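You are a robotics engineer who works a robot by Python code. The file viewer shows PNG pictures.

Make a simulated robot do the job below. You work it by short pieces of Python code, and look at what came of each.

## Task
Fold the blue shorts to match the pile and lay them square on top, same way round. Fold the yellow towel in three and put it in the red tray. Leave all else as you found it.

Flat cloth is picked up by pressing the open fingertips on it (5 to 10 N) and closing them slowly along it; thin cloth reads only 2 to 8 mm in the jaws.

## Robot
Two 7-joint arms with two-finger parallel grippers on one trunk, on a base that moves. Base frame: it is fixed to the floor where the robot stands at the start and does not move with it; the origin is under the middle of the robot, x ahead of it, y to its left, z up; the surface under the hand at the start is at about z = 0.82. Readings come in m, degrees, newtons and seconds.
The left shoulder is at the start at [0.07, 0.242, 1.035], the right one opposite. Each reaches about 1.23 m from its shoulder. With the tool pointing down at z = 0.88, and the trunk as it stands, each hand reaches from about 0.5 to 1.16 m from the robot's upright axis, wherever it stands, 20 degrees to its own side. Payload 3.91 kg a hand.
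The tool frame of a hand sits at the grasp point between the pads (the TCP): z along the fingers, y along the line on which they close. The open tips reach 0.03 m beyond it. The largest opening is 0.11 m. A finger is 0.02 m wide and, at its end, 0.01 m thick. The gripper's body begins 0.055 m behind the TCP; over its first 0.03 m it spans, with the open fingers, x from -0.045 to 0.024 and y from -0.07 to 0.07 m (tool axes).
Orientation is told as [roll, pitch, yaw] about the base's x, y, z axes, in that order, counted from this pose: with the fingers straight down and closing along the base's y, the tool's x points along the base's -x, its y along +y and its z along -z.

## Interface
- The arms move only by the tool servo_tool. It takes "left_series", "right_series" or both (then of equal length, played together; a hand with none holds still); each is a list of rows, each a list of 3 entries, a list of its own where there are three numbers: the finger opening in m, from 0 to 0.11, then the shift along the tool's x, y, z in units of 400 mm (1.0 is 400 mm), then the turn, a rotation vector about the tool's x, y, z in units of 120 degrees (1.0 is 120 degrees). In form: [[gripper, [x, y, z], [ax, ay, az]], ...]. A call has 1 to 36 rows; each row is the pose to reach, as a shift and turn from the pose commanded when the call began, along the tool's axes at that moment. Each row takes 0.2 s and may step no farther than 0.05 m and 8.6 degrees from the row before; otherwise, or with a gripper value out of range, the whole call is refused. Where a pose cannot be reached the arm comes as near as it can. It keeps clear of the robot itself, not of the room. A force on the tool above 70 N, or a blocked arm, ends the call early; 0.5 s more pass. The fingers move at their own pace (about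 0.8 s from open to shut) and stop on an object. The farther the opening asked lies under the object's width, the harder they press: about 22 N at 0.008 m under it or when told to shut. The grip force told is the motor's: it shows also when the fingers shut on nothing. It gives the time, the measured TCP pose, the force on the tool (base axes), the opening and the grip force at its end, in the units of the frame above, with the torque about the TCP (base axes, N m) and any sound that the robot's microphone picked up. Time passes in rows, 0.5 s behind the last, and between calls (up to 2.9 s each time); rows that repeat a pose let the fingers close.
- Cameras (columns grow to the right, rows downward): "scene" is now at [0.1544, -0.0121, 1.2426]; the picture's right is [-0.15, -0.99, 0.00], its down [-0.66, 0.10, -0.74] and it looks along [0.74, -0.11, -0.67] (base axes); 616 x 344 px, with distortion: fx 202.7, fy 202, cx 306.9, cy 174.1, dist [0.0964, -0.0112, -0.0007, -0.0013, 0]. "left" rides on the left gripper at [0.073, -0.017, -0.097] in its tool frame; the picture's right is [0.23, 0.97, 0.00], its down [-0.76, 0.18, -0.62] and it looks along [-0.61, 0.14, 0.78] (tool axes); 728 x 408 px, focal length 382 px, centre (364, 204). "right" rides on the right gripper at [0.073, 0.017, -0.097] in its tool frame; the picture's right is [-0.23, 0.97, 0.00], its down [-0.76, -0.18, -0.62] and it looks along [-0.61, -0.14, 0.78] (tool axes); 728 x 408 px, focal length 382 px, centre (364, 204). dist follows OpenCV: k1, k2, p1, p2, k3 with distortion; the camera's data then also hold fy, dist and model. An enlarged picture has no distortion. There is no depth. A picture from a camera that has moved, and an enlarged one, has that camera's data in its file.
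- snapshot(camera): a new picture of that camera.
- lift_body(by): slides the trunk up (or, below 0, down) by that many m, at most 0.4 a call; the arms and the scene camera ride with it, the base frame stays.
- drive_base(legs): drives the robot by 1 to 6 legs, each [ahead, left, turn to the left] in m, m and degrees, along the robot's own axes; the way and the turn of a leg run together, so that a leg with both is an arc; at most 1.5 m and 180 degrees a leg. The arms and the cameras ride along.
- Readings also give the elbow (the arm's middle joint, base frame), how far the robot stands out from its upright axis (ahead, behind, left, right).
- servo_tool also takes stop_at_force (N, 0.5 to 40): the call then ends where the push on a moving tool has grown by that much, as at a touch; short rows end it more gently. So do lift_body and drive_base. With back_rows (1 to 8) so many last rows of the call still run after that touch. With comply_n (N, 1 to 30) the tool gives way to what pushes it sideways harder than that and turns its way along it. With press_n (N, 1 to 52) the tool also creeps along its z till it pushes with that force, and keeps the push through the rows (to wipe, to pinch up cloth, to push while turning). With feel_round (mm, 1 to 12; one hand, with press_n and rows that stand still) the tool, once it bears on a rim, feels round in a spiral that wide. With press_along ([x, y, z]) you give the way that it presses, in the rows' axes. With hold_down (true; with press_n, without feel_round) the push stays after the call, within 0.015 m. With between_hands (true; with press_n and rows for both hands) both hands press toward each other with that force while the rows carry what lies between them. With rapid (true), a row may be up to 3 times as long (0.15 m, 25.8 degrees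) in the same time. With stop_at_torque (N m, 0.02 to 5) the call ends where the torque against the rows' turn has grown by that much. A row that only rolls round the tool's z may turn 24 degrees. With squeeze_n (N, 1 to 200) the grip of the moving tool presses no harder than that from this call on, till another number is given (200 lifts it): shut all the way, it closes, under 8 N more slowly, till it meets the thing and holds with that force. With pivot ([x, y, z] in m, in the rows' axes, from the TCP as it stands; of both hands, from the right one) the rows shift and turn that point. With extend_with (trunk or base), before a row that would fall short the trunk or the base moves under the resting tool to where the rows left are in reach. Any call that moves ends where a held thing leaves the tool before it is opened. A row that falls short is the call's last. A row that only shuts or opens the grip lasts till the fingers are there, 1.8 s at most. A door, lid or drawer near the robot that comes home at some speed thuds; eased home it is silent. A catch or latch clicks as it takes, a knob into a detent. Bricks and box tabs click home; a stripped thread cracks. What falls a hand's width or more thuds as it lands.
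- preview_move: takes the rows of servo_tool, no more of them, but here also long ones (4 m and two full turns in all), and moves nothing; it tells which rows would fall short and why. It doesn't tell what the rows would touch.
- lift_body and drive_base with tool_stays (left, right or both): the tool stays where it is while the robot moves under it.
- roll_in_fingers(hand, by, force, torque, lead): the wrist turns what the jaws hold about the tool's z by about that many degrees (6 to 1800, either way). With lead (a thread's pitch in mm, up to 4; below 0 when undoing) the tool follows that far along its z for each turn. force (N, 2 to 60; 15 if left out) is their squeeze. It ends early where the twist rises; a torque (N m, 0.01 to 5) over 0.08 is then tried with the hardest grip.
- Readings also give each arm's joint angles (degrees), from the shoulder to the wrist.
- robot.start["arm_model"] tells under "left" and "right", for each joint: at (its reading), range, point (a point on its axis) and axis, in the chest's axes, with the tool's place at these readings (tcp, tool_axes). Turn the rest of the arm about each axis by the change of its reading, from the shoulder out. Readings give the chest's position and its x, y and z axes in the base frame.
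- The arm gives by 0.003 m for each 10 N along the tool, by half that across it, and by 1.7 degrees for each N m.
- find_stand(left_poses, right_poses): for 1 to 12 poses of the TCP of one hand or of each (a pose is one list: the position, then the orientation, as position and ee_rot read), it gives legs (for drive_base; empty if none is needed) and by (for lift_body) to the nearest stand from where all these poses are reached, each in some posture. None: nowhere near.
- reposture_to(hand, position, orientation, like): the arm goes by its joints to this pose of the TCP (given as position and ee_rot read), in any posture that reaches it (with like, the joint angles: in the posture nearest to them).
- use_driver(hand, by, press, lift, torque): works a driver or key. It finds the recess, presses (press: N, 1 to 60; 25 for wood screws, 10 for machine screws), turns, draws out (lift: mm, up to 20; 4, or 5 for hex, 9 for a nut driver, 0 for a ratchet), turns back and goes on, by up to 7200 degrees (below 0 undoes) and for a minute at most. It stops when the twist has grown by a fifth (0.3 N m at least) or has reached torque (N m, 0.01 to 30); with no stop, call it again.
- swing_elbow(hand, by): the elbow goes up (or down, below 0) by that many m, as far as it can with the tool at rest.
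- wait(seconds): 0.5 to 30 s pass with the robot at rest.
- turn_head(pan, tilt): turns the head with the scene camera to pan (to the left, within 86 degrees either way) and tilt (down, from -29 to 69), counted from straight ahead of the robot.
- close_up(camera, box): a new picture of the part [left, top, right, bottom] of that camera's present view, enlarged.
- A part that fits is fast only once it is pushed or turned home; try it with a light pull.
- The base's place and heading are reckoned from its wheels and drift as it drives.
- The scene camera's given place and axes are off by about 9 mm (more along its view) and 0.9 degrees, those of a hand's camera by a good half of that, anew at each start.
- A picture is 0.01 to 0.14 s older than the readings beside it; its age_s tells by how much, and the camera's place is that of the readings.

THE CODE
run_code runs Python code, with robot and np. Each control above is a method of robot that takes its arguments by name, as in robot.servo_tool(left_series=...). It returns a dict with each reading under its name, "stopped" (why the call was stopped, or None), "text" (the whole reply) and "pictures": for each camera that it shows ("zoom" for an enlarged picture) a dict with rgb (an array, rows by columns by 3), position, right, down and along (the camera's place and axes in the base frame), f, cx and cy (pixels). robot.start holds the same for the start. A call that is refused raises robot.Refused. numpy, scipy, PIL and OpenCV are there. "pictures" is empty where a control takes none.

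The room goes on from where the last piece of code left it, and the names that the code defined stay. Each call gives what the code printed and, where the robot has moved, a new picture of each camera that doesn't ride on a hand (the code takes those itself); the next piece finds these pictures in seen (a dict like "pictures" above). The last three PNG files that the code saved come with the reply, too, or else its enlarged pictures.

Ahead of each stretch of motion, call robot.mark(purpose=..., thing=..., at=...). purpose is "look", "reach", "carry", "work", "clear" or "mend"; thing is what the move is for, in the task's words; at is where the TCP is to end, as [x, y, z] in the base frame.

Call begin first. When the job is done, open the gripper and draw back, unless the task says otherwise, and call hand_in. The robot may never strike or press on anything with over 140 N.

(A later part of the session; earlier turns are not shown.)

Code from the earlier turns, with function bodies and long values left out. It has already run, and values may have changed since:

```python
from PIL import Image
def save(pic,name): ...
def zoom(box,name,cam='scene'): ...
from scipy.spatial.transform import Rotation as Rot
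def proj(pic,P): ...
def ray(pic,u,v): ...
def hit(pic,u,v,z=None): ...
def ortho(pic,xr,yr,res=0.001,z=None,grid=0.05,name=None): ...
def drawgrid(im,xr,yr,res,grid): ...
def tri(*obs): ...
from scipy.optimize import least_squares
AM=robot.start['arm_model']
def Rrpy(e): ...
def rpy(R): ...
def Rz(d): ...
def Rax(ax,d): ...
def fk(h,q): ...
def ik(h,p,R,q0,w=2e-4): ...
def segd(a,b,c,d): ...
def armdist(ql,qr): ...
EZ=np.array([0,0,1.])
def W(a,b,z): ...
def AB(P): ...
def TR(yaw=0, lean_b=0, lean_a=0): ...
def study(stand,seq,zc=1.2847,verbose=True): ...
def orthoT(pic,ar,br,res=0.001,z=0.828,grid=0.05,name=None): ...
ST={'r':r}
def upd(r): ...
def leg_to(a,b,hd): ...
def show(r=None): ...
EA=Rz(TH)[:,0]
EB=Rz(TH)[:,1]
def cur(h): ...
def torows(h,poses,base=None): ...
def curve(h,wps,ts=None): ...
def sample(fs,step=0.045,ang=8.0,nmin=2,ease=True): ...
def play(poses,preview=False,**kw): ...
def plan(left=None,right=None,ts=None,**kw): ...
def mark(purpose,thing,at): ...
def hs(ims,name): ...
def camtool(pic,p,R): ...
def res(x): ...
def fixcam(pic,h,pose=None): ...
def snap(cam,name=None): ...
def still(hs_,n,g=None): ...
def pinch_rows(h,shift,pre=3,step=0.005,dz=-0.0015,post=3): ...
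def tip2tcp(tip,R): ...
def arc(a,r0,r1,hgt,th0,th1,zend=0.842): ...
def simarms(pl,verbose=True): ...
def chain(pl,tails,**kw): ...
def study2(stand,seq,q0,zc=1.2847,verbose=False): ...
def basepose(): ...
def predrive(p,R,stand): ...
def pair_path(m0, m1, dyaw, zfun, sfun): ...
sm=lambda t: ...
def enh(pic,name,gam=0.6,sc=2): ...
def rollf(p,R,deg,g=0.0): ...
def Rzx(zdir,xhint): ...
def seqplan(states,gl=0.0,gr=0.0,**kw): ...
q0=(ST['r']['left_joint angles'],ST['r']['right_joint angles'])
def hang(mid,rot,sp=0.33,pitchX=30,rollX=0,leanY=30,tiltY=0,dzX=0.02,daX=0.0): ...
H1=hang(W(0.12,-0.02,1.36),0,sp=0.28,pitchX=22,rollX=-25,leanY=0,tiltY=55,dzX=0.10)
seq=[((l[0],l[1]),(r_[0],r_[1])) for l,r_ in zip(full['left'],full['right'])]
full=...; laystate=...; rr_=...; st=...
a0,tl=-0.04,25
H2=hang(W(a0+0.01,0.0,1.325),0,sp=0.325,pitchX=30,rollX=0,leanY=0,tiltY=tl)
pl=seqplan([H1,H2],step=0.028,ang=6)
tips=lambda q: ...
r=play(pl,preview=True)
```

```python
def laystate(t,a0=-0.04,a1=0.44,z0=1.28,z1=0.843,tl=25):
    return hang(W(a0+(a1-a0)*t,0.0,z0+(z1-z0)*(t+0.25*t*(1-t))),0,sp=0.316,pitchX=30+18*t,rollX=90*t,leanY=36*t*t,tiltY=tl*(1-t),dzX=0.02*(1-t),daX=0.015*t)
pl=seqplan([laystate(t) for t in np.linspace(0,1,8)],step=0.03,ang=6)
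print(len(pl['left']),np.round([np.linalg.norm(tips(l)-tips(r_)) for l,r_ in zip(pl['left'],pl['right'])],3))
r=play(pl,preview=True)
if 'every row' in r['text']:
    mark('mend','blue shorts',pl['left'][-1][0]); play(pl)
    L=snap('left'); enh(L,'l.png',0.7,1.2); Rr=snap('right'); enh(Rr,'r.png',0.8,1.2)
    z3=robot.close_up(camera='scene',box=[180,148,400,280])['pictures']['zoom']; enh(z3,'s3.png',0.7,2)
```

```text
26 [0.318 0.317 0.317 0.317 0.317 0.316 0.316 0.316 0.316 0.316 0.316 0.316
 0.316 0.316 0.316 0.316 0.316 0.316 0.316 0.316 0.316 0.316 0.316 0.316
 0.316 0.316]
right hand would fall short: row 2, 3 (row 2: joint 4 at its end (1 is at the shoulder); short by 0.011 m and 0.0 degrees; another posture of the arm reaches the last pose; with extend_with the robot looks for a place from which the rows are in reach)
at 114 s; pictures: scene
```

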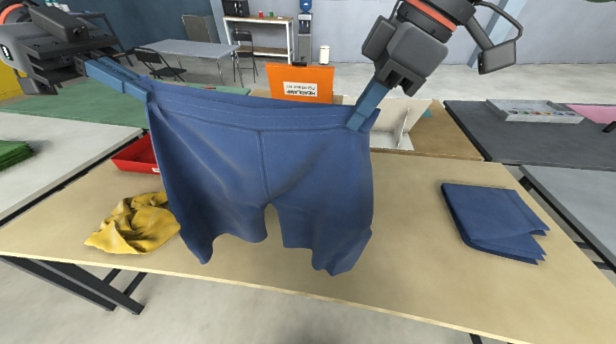

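```python
pl=seqplan([laystate(t,a0=-0.02,tl=18) for t in np.linspace(0,1,8)],step=0.03,ang=6)
r=play(pl,preview=True)
if 'every row' in r['text']:
    mark('mend','blue shorts',pl['left'][-1][0]); play(pl)
    L=snap('left'); enh(L,'l.png',0.7,1.2); Rr=snap('right'); enh(Rr,'r.png',0.8,1.2)
    z3=robot.close_up(camera='scene',box=[180,148,400,280])['pictures']['zoom']; enh(z3,'s3.png',0.7,2)
```

```text
every row is in reach
t 121.5 stopped None base [-0.489 -0.169] 17.8 chest z 1.2842
left abz [0.4565 0.1822 0.8667] rpy [-41.8, -0.3, 13.5] F [1.8, -2.5, -0.9] M [-0.17, 0.12, -0.2] w 0.0048 gf 14.1 q [ 67.  14. -68.  41. 105. -80.  -0.] elb [-0.05  0.33  1.09]
right abz [ 0.4584 -0.1562  0.8683] rpy [36.2, -0.2, 103.9] F [-2.1, 3.4, 1.1] M [0.01, -0.24, 0.02] w 0.0039 gf 5.8 q [  80.   28. -102.   53.  116.  -99.  -50.] elb [ 0.18 -0.45  1.19]
left joints allow a turn about the tool's z of: [170.0, -180.0]
right joints allow a turn about the tool's z of: [230.0, -120.0]
at 122 s; pictures: scene, l.png, r.png, s3.png
```

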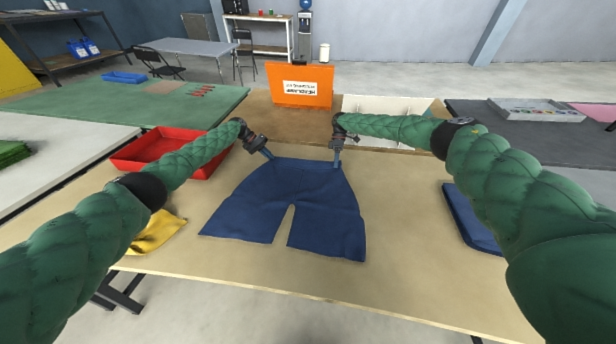

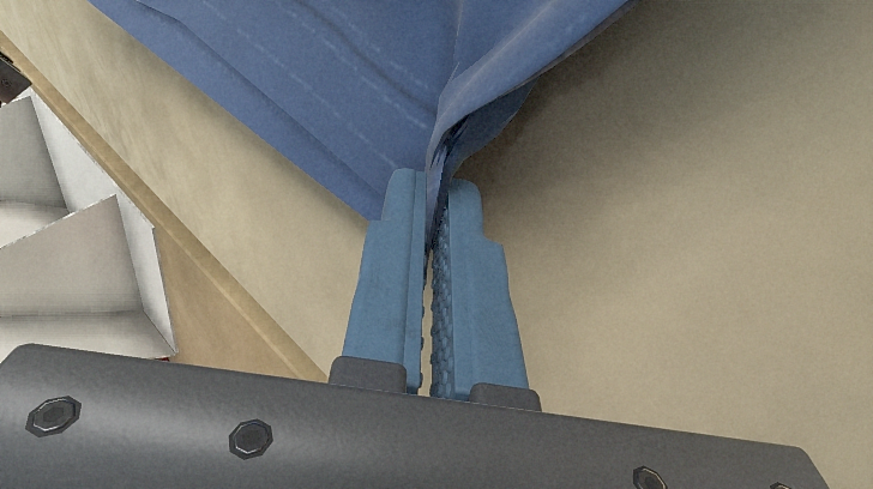

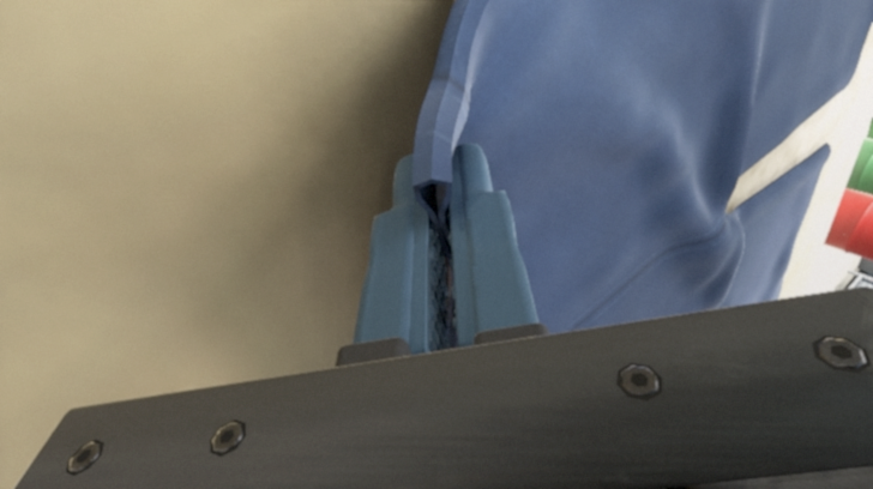

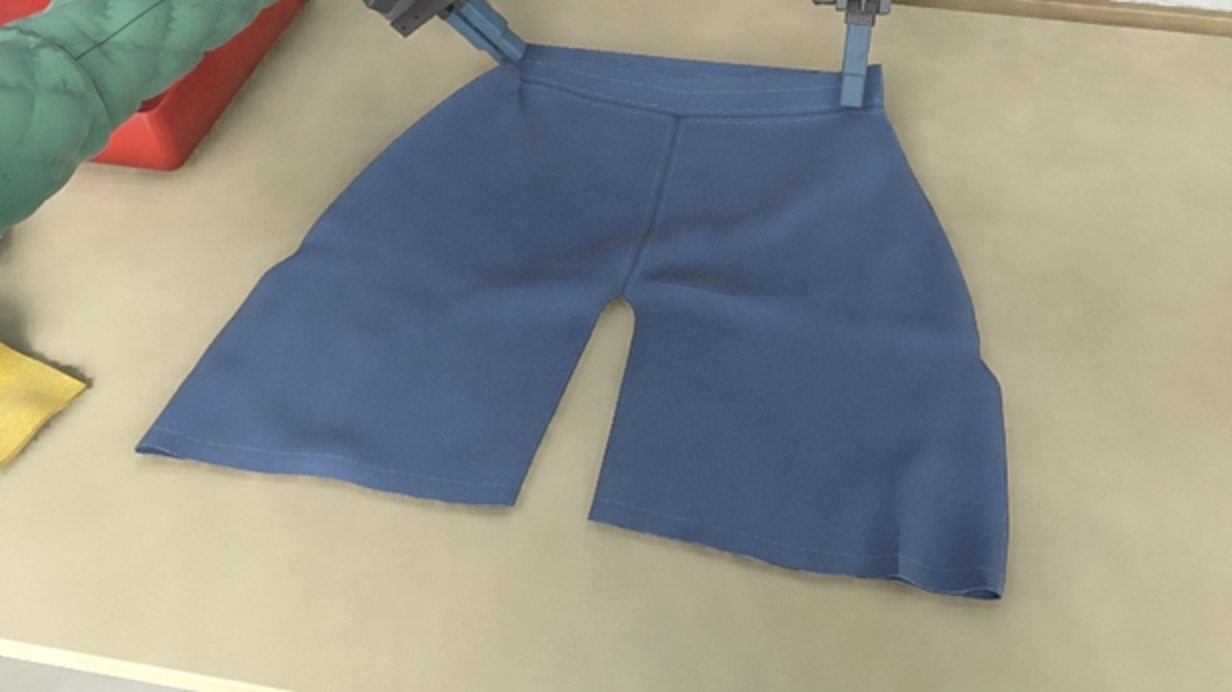

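```python
im=orthoT(z3,(-0.1,0.55),(-0.38,0.4),res=0.0008,z=0.832); Image.fromarray((255*(im/255.)**0.7).astype(np.uint8)).save('a.png')
z4=robot.close_up(camera='scene',box=[245,135,305,175])['pictures']['zoom']; enh(z4,'s4.png',0.6,1.5)
```

```text
at 122 s; pictures: a.png, s4.png
```

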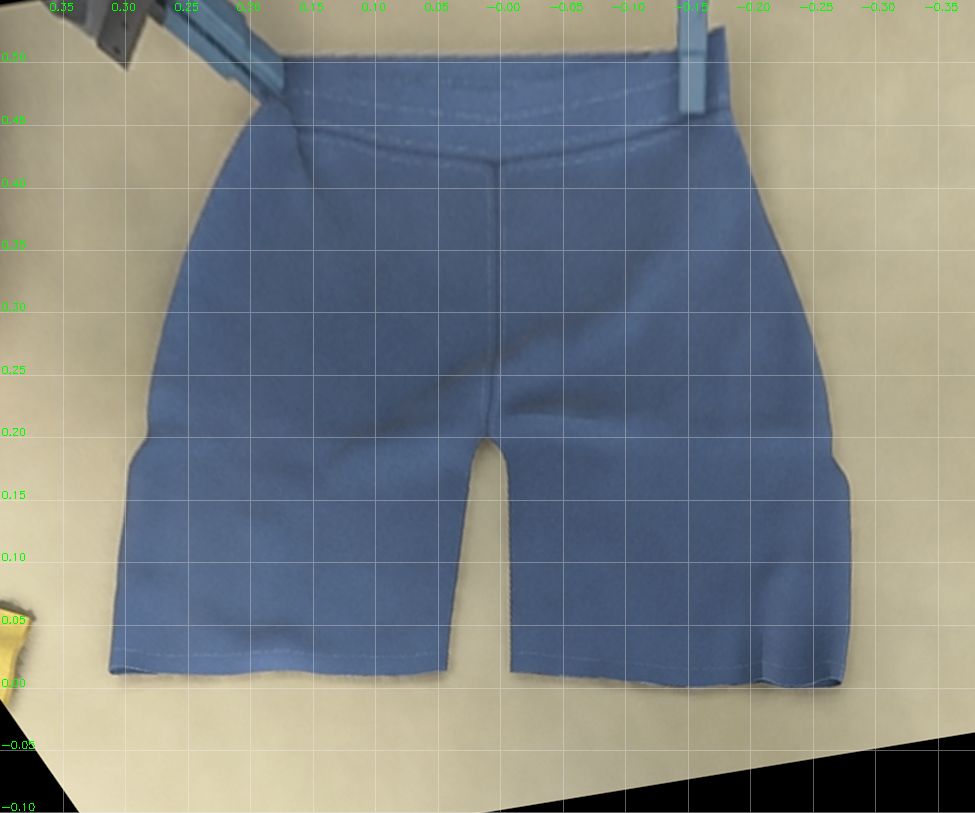

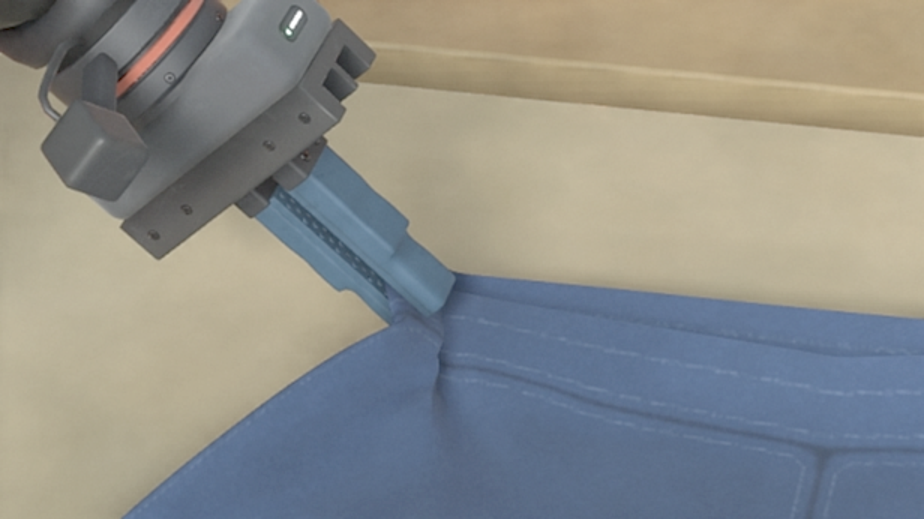

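```python
pl={}
for h,out in (('left',EB),('right',EA)):
    p,R=cur(h)
    pl[h]=[(p,R,0.012),(p+0.003*EZ,R,0.022),(p+0.004*out+0.006*EZ,R,0.028),(p+0.014*out+0.012*EZ,R,0.028),(p+0.028*out+0.028*EZ,R,0.028),(p+0.033*out+0.055*EZ,R,0.03)]
pl=chain(pl,{'left':[(W(0.25,0.27,0.99),TR(0,20),0.04),(W(0.036,0.297,0.92),TR(0,4),0.046)],'right':[(W(0.46,-0.02,0.97),TR(45,0,10),0.04),(W(0.455,0.17,0.925),TR(0,4),0.046)]})
print(len(pl['left'])); simarms(pl); r=play(pl,preview=True)
if 'every row' in r['text']:
    mark('mend','blue shorts',pl['left'][-1][0]); play(pl)
    L=snap('left'); Rr=snap('right'); enh(Rr,'r.png',0.8,1.2)
    z3=robot.close_up(camera='scene',box=[180,148,400,280])['pictures']['zoom']
    g=lambda im:(255*(im/255.)**0.7).astype(np.uint8)
    hs([g(orthoT(L,(-0.1,0.15),(0.17,0.42),res=0.0005,z=0.828,grid=0.02)),g(orthoT(Rr,(0.3,0.55),(0.0,0.3),res=0.0005,z=0.832,grid=0.02))],'a.png')
    Image.fromarray(g(orthoT(z3,(-0.1,0.55),(-0.38,0.4),res=0.0008,z=0.832))).save('b.png')
```

```text
20
err 0.0 dist [0.34 0.34 0.34 0.35 0.37 0.37 0.37 0.37 0.36 0.36 0.36 0.36 0.36 0.36
 0.37 0.38 0.39 0.41 0.42 0.42] [ 64.  61. -80. 118.  77. -82.  39.] [  88.    2. -112.   44.  102.  -77.   59.]
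every row is in reach
t 127.7 stopped None base [-0.489 -0.169] 17.8 chest z 1.2851
left abz [0.0366 0.2959 0.9218] rpy [-4.1, 0.4, 13.8] F [0.0, 0.2, -0.3] M [-0.04, -0.01, 0.0] w 0.0439 gf 0.0 q [ 66.  61. -81. 119.  77. -83.  40.] elb [-0.37  0.6   1.17]
right abz [0.4555 0.171  0.9237] rpy [-4.0, -0.1, 13.4] F [0.2, 0.4, 0.0] M [-0.05, 0.03, -0.02] w 0.044 gf 0.0 q [  89.    4. -112.   47.  102.  -76.   60.] elb [ 0.17 -0.22  1.26]
left joints allow a turn about the tool's z of: [210.0, -130.0]
right joints allow a turn about the tool's z of: [110.0, -230.0]
at 128 s; pictures: scene, r.png, a.png, b.png
```

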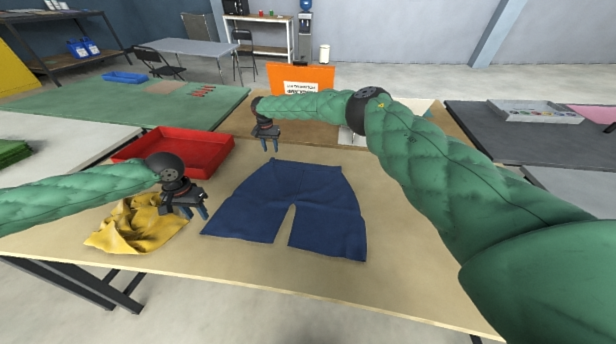

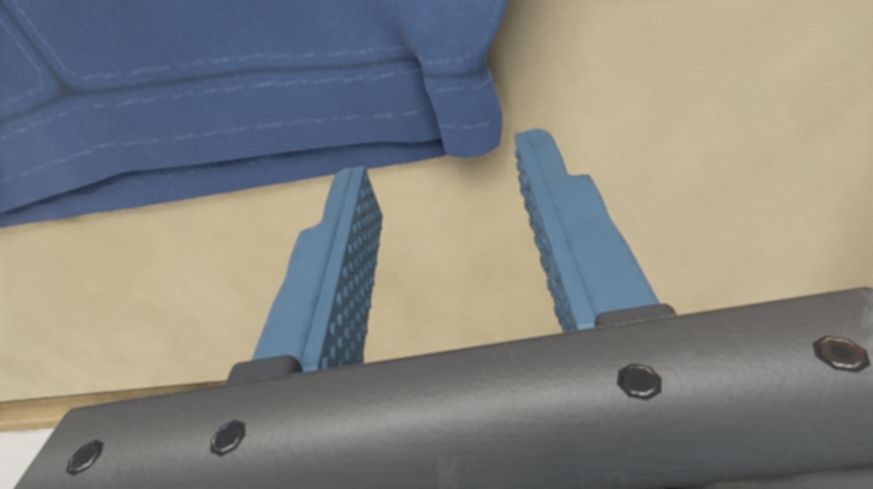

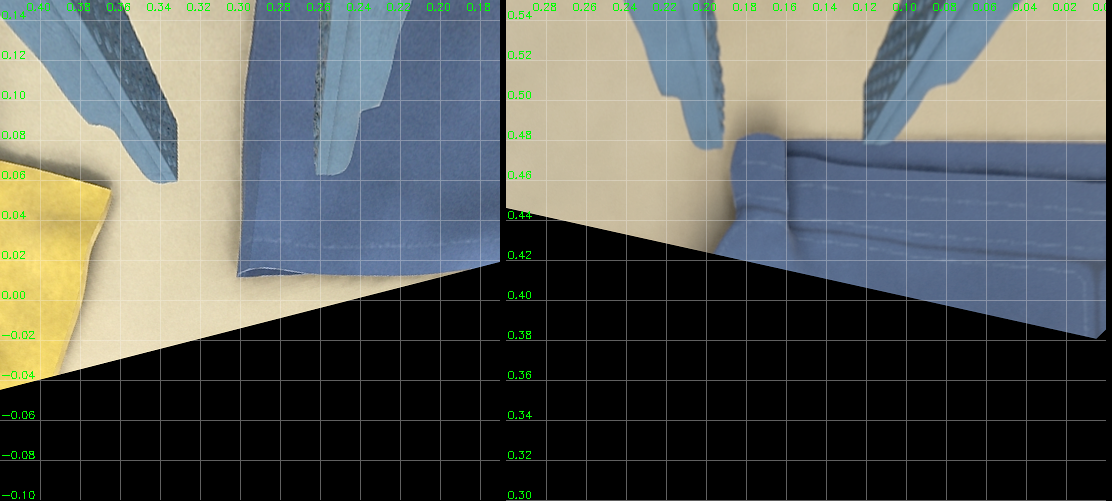

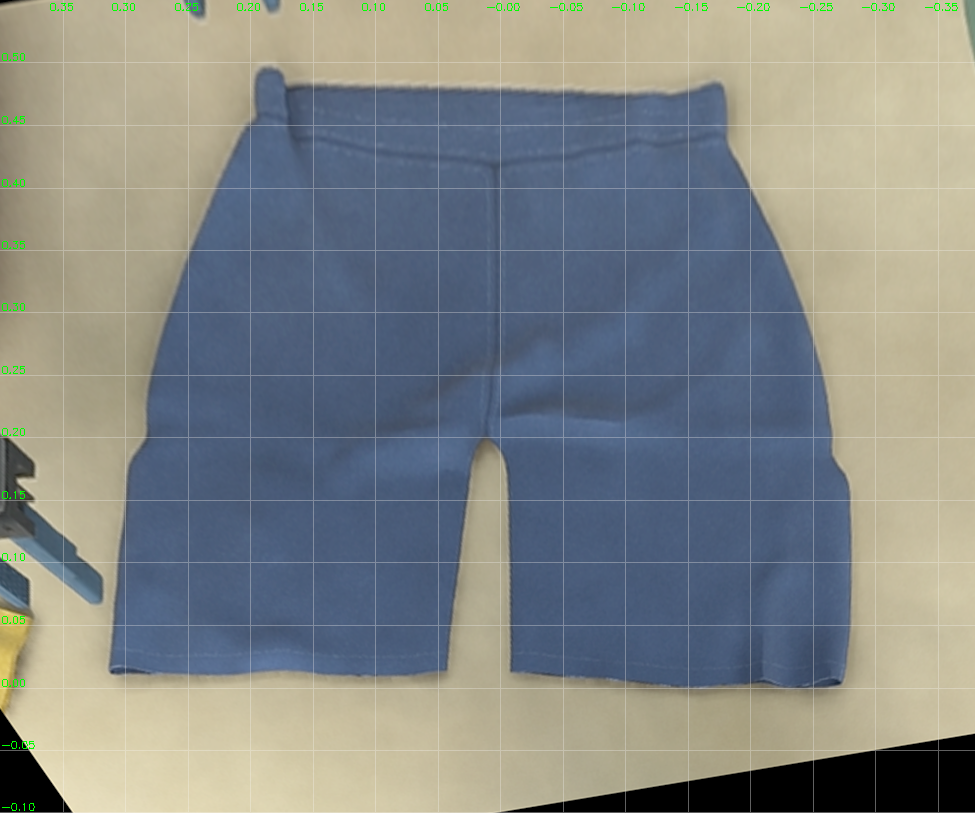

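```python
mark('reach','blue shorts',W(0.034,0.282,0.852))
play(plan(left=[(W(0.034,0.282,0.857),TR(0,4),0.046)],right=[(W(0.453,0.169,0.857),TR(0,4),0.046)]))
mark('work','blue shorts',W(0.034,0.263,0.852))
play({h:pinch_rows(h,-0.019*EB,pre=6,post=2) for h in ('left','right')},press_n=6)
L=snap('left'); Rr=snap('right'); hs([np.asarray(L['rgb'])[40:330,180:560],np.asarray(Rr['rgb'])[0:290,180:560]],'a.png')
def arc(a,bc,r0,r1,hgt,zend=0.843,lend=-44):
    def f(t):
        th=180*t; s=np.radians(th)
        lean=4+(lend-4)*np.clip((th-55)/115,0,1)
        R=TR(0,lean); rad=r0+(r1-r0)*t
        return tip2tcp(W(a-0.004*t,bc+rad*np.cos(s),0.822+(zend-0.822)*t+hgt*np.sin(s)*(1-0.25*t**3)),R),R,0.0
    return f
pl=sample({'left':arc(0.034,0.010,0.251,0.254,0.215),'right':arc(0.453,0.003,0.145,0.146,0.118)},step=0.032)
print(len(pl['left'])); o=simarms(pl); r=play(pl,preview=True)
```

```text
t 128.7 stopped None base [-0.489 -0.169] 17.8 chest z 1.2855
left abz [0.0342 0.2824 0.8568] rpy [-4.1, 0.0, 13.3] F [0.3, 0.2, -0.3] M [-0.03, 0.03, 0.01] w 0.0439 gf 0.1 q [ 62.  59. -84. 117.  72. -78.  41.] elb [-0.37  0.59  1.15]
right abz [0.4528 0.1687 0.8572] rpy [-4.0, 0.0, 13.4] F [0.4, 0.4, 0.7] M [-0.05, 0.05, -0.01] w 0.044 gf 0.1 q [  85.    2. -113.   44.  101.  -73.   59.] elb [ 0.16 -0.21  1.22]
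left joints allow a turn about the tool's z of: [210.0, -130.0]
right joints allow a turn about the tool's z of: [120.0, -220.0]
t 132.5 stopped None base [-0.489 -0.169] 17.8 chest z 1.2855
left abz [0.0346 0.2636 0.8518] rpy [-3.7, -0.2, 13.4] F [0.3, 2.3, 6.0] M [-0.08, 0.02, 0.0] w 0.01 gf 21.8 q [ 62.  58. -84. 118.  70. -79.  43.] elb [-0.36  0.58  1.14]
right abz [0.4527 0.1501 0.8529] rpy [-4.1, 0.0, 13.4] F [-0.7, 1.9, 6.6] M [-0.07, 0.1, -0.01] w 0.0085 gf 22.3 q [  85.    4. -113.   46.  100.  -72.   59.] elb [ 0.17 -0.22  1.22]
left joints allow a turn about the tool's z of: [210.0, -130.0]
right joints allow a turn about the tool's z of: [110.0, -230.0]
25
err 0.0 dist [0.4  0.4  0.4  0.4  0.4  0.39 0.39 0.39 0.38 0.38 0.37 0.36 0.35 0.34
 0.33 0.31 0.29 0.27 0.26 0.25 0.24 0.24 0.24 0.25 0.26] [  81.  -16. -115.   94.   84. -112.   96.] [ 71.  49. -92.  79. 121. -43.  27.]
every row is in reach
at 133 s; pictures: scene, a.png
```

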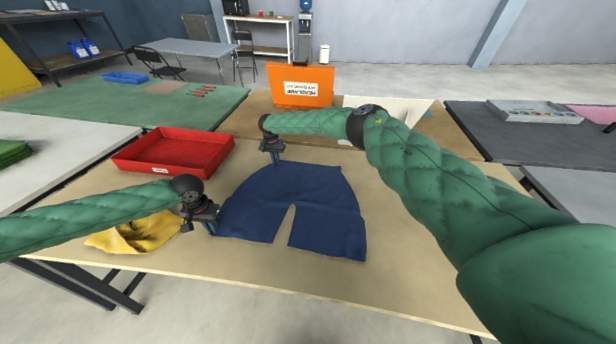

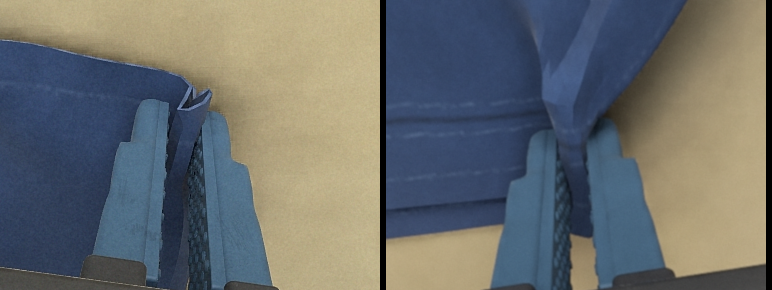

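```python
mark('work','blue shorts',pl['left'][-1][0])
play(pl)
L=snap('left'); Rr=snap('right'); enh(L,'l.png',0.7,1.2); enh(Rr,'r.png',0.7,1.2)
z3=robot.close_up(camera='scene',box=[260,150,400,272])['pictures']['zoom']; enh(z3,'s3.png',0.7,2)
```

```text
t 138.7 stopped None base [-0.489 -0.169] 17.8 chest z 1.2854
left abz [ 0.0282 -0.2651  0.8639] rpy [43.8, 0.3, 13.5] F [-0.8, 0.3, -0.8] M [0.05, -0.07, -0.06] w 0.0083 gf 18.8 q [  89.  -18. -120.   96.   91. -104.   98.] elb [0.04 0.04 1.25]
right abz [ 0.4486 -0.1667  0.8623] rpy [44.1, -0.2, 13.3] F [-1.1, 0.3, -0.9] M [0.02, -0.11, -0.1] w 0.0054 gf 14.8 q [ 71.  50. -92.  82. 119. -42.  29.] elb [ 0.11 -0.64  1.16]
left joints allow a turn about the tool's z of: [260.0, -70.0]
right joints allow a turn about the tool's z of: [170.0, -200.0]
at 139 s; pictures: scene, l.png, r.png, s3.png
```

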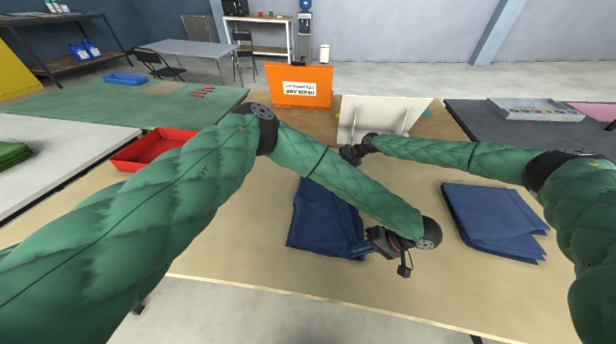

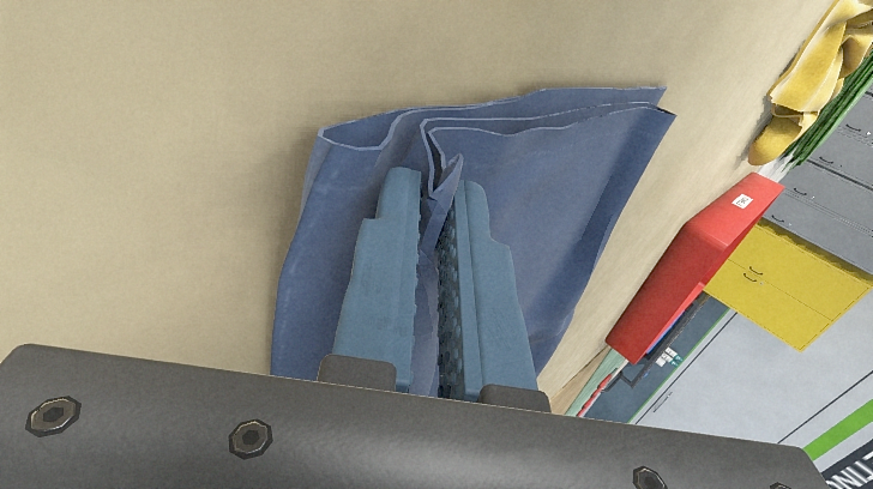

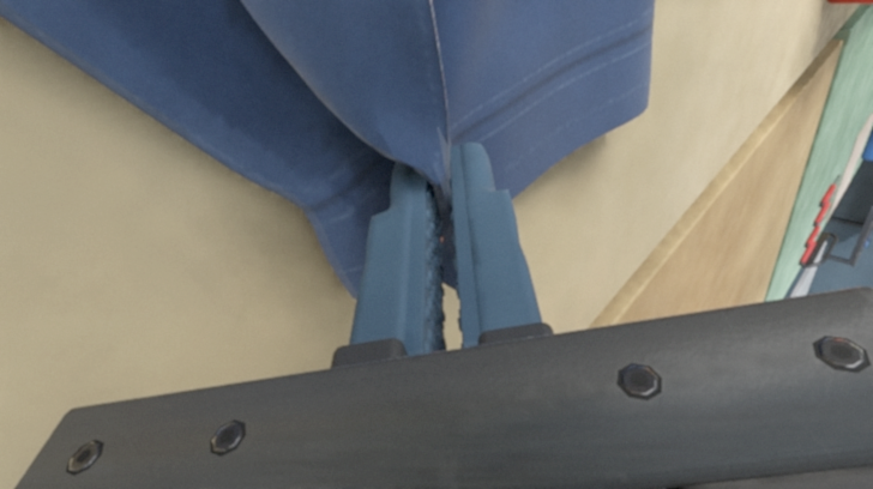

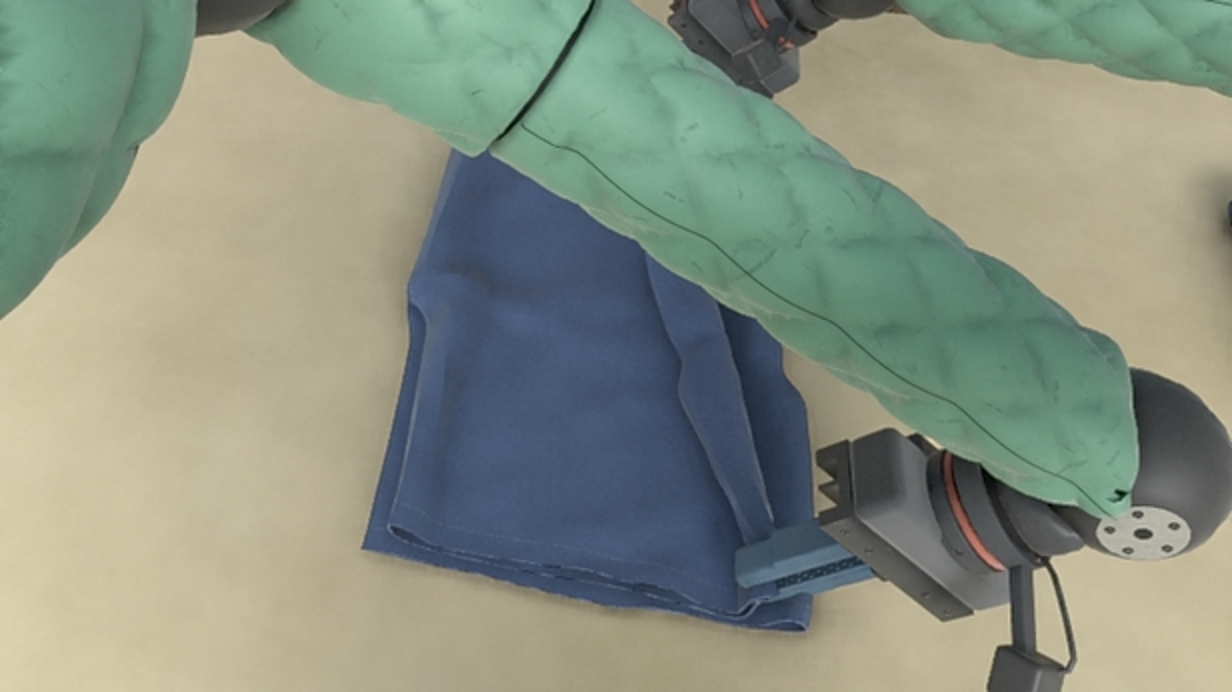

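```python
pl={}
for h in ('left','right'):
    p,R=cur(h); t0=p+0.03*R[:,2]-0.004*EB; o=[]
    for db,dz,ln,g_ in ((0,0,-45,0.012),(0,0.003,-45,0.022),(-0.004,0.006,-43,0.03),(-0.015,0.008,-40,0.03),(-0.032,0.012,-35,0.03),(-0.048,0.025,-28,0.03),(-0.055,0.05,-20,0.03),(-0.05,0.08,-13,0.035),(-0.035,0.105,-7,0.04)):
        R=TR(0,ln); o.append((tip2tcp(t0+db*EB+dz*EZ,R),R,g_))
    pl[h]=o
pl2=chain(pl,{'left':[(W(0.2,0.05,0.99),TR(-90),0.085)],'right':[(W(0.22,-0.30,0.99),TR(90),0.11)]})
r=play(pl2,preview=True)
if 'every row' in r['text']:
    mark('clear','blue shorts',pl2['left'][-1][0]); play(pl2)
    L=snap('left'); Rr=snap('right'); z3=robot.close_up(camera='scene',box=[240,145,420,275])['pictures']['zoom']; enh(z3,'s3.png',0.7,2)
    gm=lambda im:(255*(im/255.)**0.7).astype(np.uint8)
    hs([gm(orthoT(q,(-0.08,0.55),(-0.36,0.1),z=0.833)) for q in (z3,L,Rr)],'a.png')
```

```text
every row is in reach
t 143.7 stopped None base [-0.489 -0.169] 17.8 chest z 1.2854
left abz [0.2005 0.0497 0.9907] rpy [0.2, 0.2, -76.9] F [-0.1, 0.6, -0.3] M [-0.09, -0.03, 0.01] w 0.0833 gf 0.2 q [  94.   28. -105.  105.   89.  -76.  -31.] elb [-0.09  0.44  1.31]
right abz [ 0.2205 -0.3007  0.9908] rpy [0.1, -0.2, 103.5] F [0.4, 0.0, -0.2] M [0.0, 0.05, -0.01] w 0.108 gf 0.0 q [  99.   65. -113.  122.   85.  -75.  -16.] elb [ 0.04 -0.76  1.31]
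left joints allow a turn about the tool's z of: [140.0, -200.0]
right joints allow a turn about the tool's z of: [190.0, -150.0]
at 144 s; pictures: scene, s3.png, a.png
```

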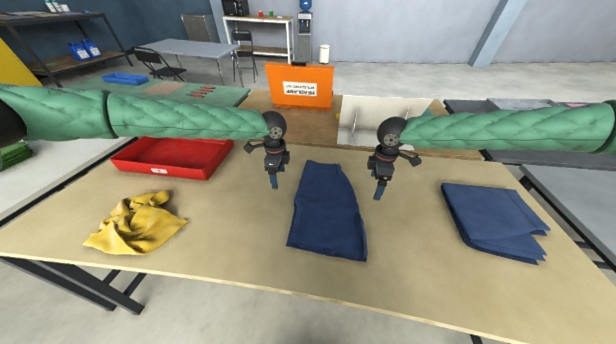

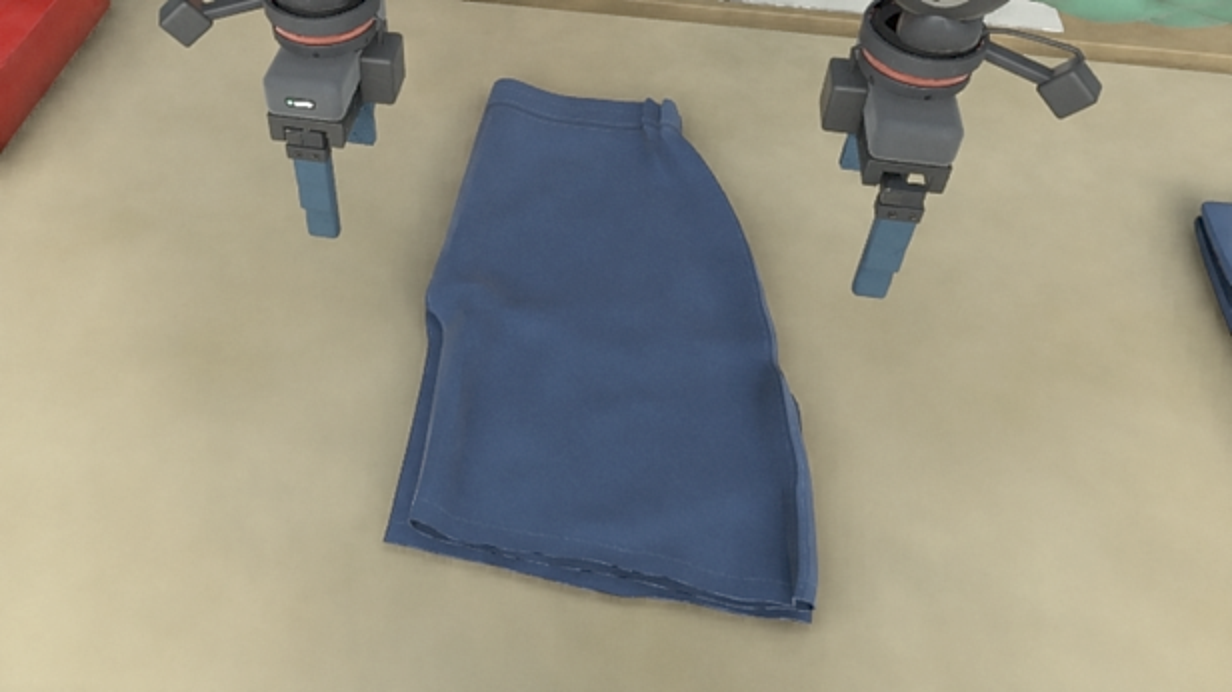

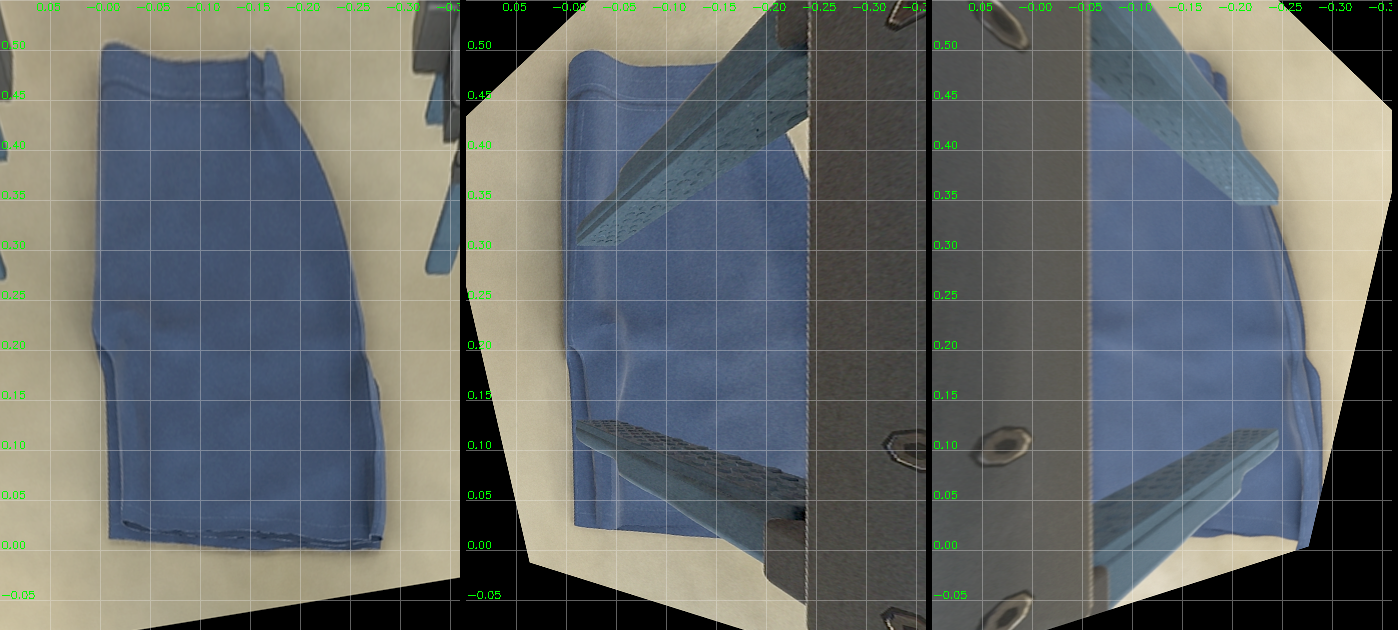

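```python
cs=lambda d:np.cos(np.radians(d)); sn=lambda d:np.sin(np.radians(d))
RS=Rzx(cs(20)*EB-sn(20)*EZ,EA)      # spatula pose: points left, camera on the far side
print('tool y (abz)',RS[:,1]@EA,RS[:,1]@EB,RS[:,1]@EZ)
def RRend(roll,pitch=20):
    z_=cs(pitch)*EA-sn(pitch)*EZ
    return Rzx(z_,-cs(roll)*EB+sn(roll)*EZ)
print(np.allclose(Rz(-90)@RS,RRend(0)))
q0=(ST['r']['left_joint angles'],ST['r']['right_joint angles'])
sq=[((W(0.211,-0.03,0.855),TR(-90)),(W(0.211,-0.245,0.855),TR(90))),((W(0.211,-0.03,0.855),TR(-90)),(W(0.211,-0.31,0.95),TR(135,-30))),
    ((W(0.211,-0.03,0.855),TR(-90)),(W(0.211,-0.31,0.893),RS)),((W(0.211,-0.03,0.855),TR(-90)),(W(0.211,-0.235,0.893),RS)),((W(0.211,-0.03,1.05),TR(-90)),(W(0.211,-0.235,1.05),RS))]
stand=(-0.49,-0.44,-24)
sq.append((predrive(W(0.378,-0.86,1.19),TR(-180),stand),predrive(W(0.175,-0.86,1.19),RRend(0),stand)))
study2((-0.489,-0.169,17.8),sq,q0,verbose=True)
r=robot.preview_move(left_series=torows('left',[(*s_[0],0) for s_ in sq]),right_series=torows('right',[(*s_[1],0) for s_ in sq])); print(r['text'])
sq2=[]
for t in np.linspace(0,1,6):
    b_=-0.885+0.27*t; z_=1.14-0.265*t+0.025*np.sin(np.pi*t); RL=TR(-180,55*t)
    sq2.append(((W(0.378,b_,z_),RL),(W(0.175,b_,z_),RRend(80*t))))
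sq2.append(((W(0.378,-0.56,0.91),TR(-180,55)),(W(0.09,-0.615,0.9),RRend(80))))
study2(stand,sq2,([96,16,-95,62,97,-90,-105],[70,60,-80,125,40,-50,-60]),verbose=True);
```

```text
tool y (abz) 1.0489816369917638e-17 -0.34202014332566877 -0.9396926207859086
True
[0.    0.    0.215] [  84.   18. -109.   96.   82.  -70.  -27.] [  88.   56. -116.  115.   76.  -66.   -9.]
[0.   0.   0.28] [  84.   18. -109.   96.   82.  -70.  -27.] [  87.   76. -108.  120.   96.  -47.  -80.]
[0.   0.   0.28] [  84.   18. -109.   96.   82.  -70.  -27.] [   3.   65.  -23.  110.  128.  -44. -170.]
[0.    0.    0.205] [  84.   18. -109.   96.   82.  -70.  -27.] [  11.   60.  -31.  112.  119.  -41. -161.]
[0.    0.    0.205] [  95.   20. -102.  102.   93.  -79.  -27.] [  20.   67.  -29.  120.  119.  -41. -146.]
[0.    0.    0.203] [  98.   12.  -95.   60.   99.  -91. -108.] [ 39.  31. -31. 125.  26. -70. -61.]
every row is in reach
[0.    0.    0.203] [  95.    9.  -95.   57.   97.  -89. -108.] [ 61.  52. -66. 123.  22. -52. -32.]
[0.    0.    0.203] [  91.   20.  -92.   71.   95.  -78. -106.] [ 62.  48. -72. 125.  14. -55. -40.]
[0.    0.    0.203] [  86.   30.  -90.   81.   93.  -66. -106.] [ 62.  44. -79. 124.   6. -58. -49.]
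[0.    0.    0.203] [  79.   38.  -87.   87.   93.  -54. -110.] [ 62.  39. -86. 123.  -2. -62. -58.]
[0.    0.    0.203] [  70.   44.  -84.   90.   97.  -42. -121.] [ 62.  33. -94. 119.  -9. -65. -67.]
[0.    0.    0.203] [  57.   48.  -75.   89.  109.  -34. -140.] [  62.   26. -102.  114.  -15.  -67.  -76.]
[0.    0.    0.293] [  57.   54.  -73.   93.  111.  -37. -142.] [  61.   31. -103.  125.  -17.  -74.  -78.]
at 144 s; pictures: scene
```

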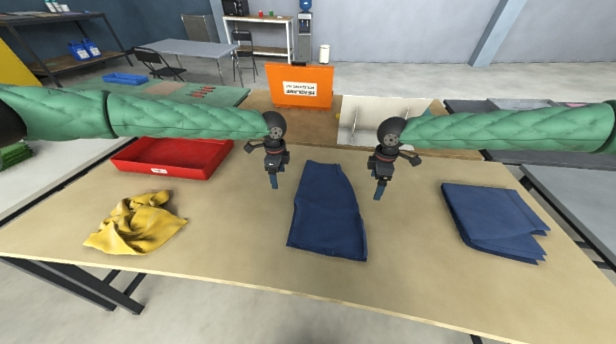

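```python
def nullscan(h,p,R,q0,zs):
    r=ST['r']; C=np.array(r['chest position']); A=np.array(r['chest axes']).T; rg=np.array(AM[h]['range']); q=np.array(q0,float)
    for ze in zs:
        def f(q_):
            pp,RR,pts=fk(h,q_)
            return np.r_[pp-A.T@(p-C),0.3*Rot.from_matrix(RR@(A.T@R).T).as_rotvec(),0.3*((A@pts[3]+C)[2]-ze)]
        s_=least_squares(f,q); q=s_.x; pts=fk(h,q)[2]
        print(ze,np.round(np.linalg.norm(s_.fun),4),q.round(),AB(A@pts[3]+C).round(2))
nullscan('right',W(0.211,-0.31,0.893),RS,[70,70,-90,115,130,-30,-140],[1.3,1.25,1.2,1.15,1.1,1.05,1.0])
nullscan('right',W(0.211,-0.235,0.893),RS,[70,70,-90,115,130,-30,-140],[1.3,1.25,1.2,1.15,1.1,1.05,1.0])
```

```text
1.3 0.0 [ 103.   69. -146.  111.  202.  -32. -230.] [ 0.01 -0.79  1.3 ]
1.25 0.0 [  86.   74. -124.  111.  184.  -30. -215.] [-0.02 -0.82  1.25]
1.2 0.0 [  60.   77.  -93.  111.  167.  -31. -200.] [-0.06 -0.84  1.2 ]
1.15 0.0 [  33.   75.  -62.  111.  152.  -33. -188.] [-0.09 -0.84  1.15]
1.1 0.0 [  15.   71.  -40.  111.  139.  -37. -178.] [-0.12 -0.84  1.1 ]
1.05 0.0 [   6.   66.  -26.  111.  129.  -42. -170.] [-0.14 -0.83  1.05]
1.0 0.0 [   0.   59.  -17.  111.  121.  -48. -165.] [-0.17 -0.81  1.  ]
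1.3 0.0 [ 100.   62. -143.  112.  214.  -27. -239.] [ 0.06 -0.75  1.3 ]
1.25 0.0 [  87.   67. -126.  112.  194.  -24. -222.] [ 0.03 -0.78  1.25]
1.2 0.0 [  70.   70. -104.  112.  172.  -24. -203.] [-0.  -0.8  1.2]
1.15 0.0 [  50.   70.  -81.  112.  153.  -26. -187.] [-0.03 -0.81  1.15]
1.1 0.0 [  33.   68.  -60.  112.  138.  -30. -174.] [-0.06 -0.81  1.1 ]
1.05 0.0 [  20.   64.  -43.  112.  126.  -35. -166.] [-0.09 -0.8   1.05]
1.0 0.0 [  12.   59.  -31.  112.  117.  -41. -159.] [-0.12 -0.79  1.  ]
at 144 s; pictures: none, as the robot has not moved
```

```python
mark('reach','blue shorts',W(0.214,-0.032,0.856))
pl=plan(left=[(W(0.214,-0.025,0.915),TR(-90),0.085),(W(0.214,-0.032,0.864),TR(-90),0.085)],right=[(W(0.22,-0.248,0.915),TR(90),0.11),(W(0.22,-0.24,0.864),TR(90),0.11)],ts=[0,0.65,1])
play(pl)
mark('work','blue shorts',W(0.214,-0.032,0.855))
rowsL=pinch_rows('left',0*EB,pre=8,dz=0,step=0.006,post=2); n=len(rowsL)-10
p,R=cur('right'); rowsR=[(p,R,0.11)]*8+[(p,R,0.11-0.06*(i+1)/n) for i in range(n)]; rowsR+=[rowsR[-1]]*2
play({'left':rowsL,'right':rowsR},press_n=8)
L=snap('left'); Rr=snap('right'); enh(L,'l.png',0.7,1.2); enh(Rr,'r.png',0.7,1.2)
z3=robot.close_up(camera='scene',box=[240,145,420,275])['pictures']['zoom']; enh(z3,'s3.png',0.7,2)
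```

```text
t 145.1 stopped None base [-0.489 -0.169] 17.8 chest z 1.2856
left abz [ 0.2146 -0.0331  0.8645] rpy [-0.1, -0.1, -76.3] F [0.4, -0.3, 0.1] M [0.0, 0.06, 0.03] w 0.0832 gf 0.0 q [  85.   18. -109.   98.   82.  -70.  -26.] elb [-0.04  0.37  1.23]
right abz [ 0.2201 -0.2404  0.8629] rpy [0.1, 0.3, 103.4] F [0.2, 0.0, 0.2] M [0.01, 0.01, 0.0] w 0.108 gf 0.0 q [  89.   55. -116.  116.   77.  -67.   -9.] elb [ 0.1  -0.68  1.27]
left joints allow a turn about the tool's z of: [140.0, -200.0]
right joints allow a turn about the tool's z of: [180.0, -160.0]
t 150.4 stopped None base [-0.489 -0.169] 17.8 chest z 1.2856
left abz [ 0.2152 -0.0329  0.8561] rpy [0.4, -0.2, -76.5] F [1.3, 0.7, 7.9] M [-0.02, -0.11, 0.02] w 0.0104 gf 20.0 q [  85.   18. -109.   97.   81.  -70.  -27.] elb [-0.04  0.37  1.23]
right abz [ 0.2203 -0.2394  0.8546] rpy [0.0, 0.0, 103.7] F [0.4, 0.8, 8.1] M [0.01, 0.02, -0.01] w 0.0502 gf 0.5 q [  88.   55. -116.  115.   76.  -66.   -9.] elb [ 0.1  -0.68  1.26]
left joints allow a turn about the tool's z of: [140.0, -200.0]
right joints allow a turn about the tool's z of: [180.0, -160.0]
at 150 s; pictures: scene, l.png, r.png, s3.png
```

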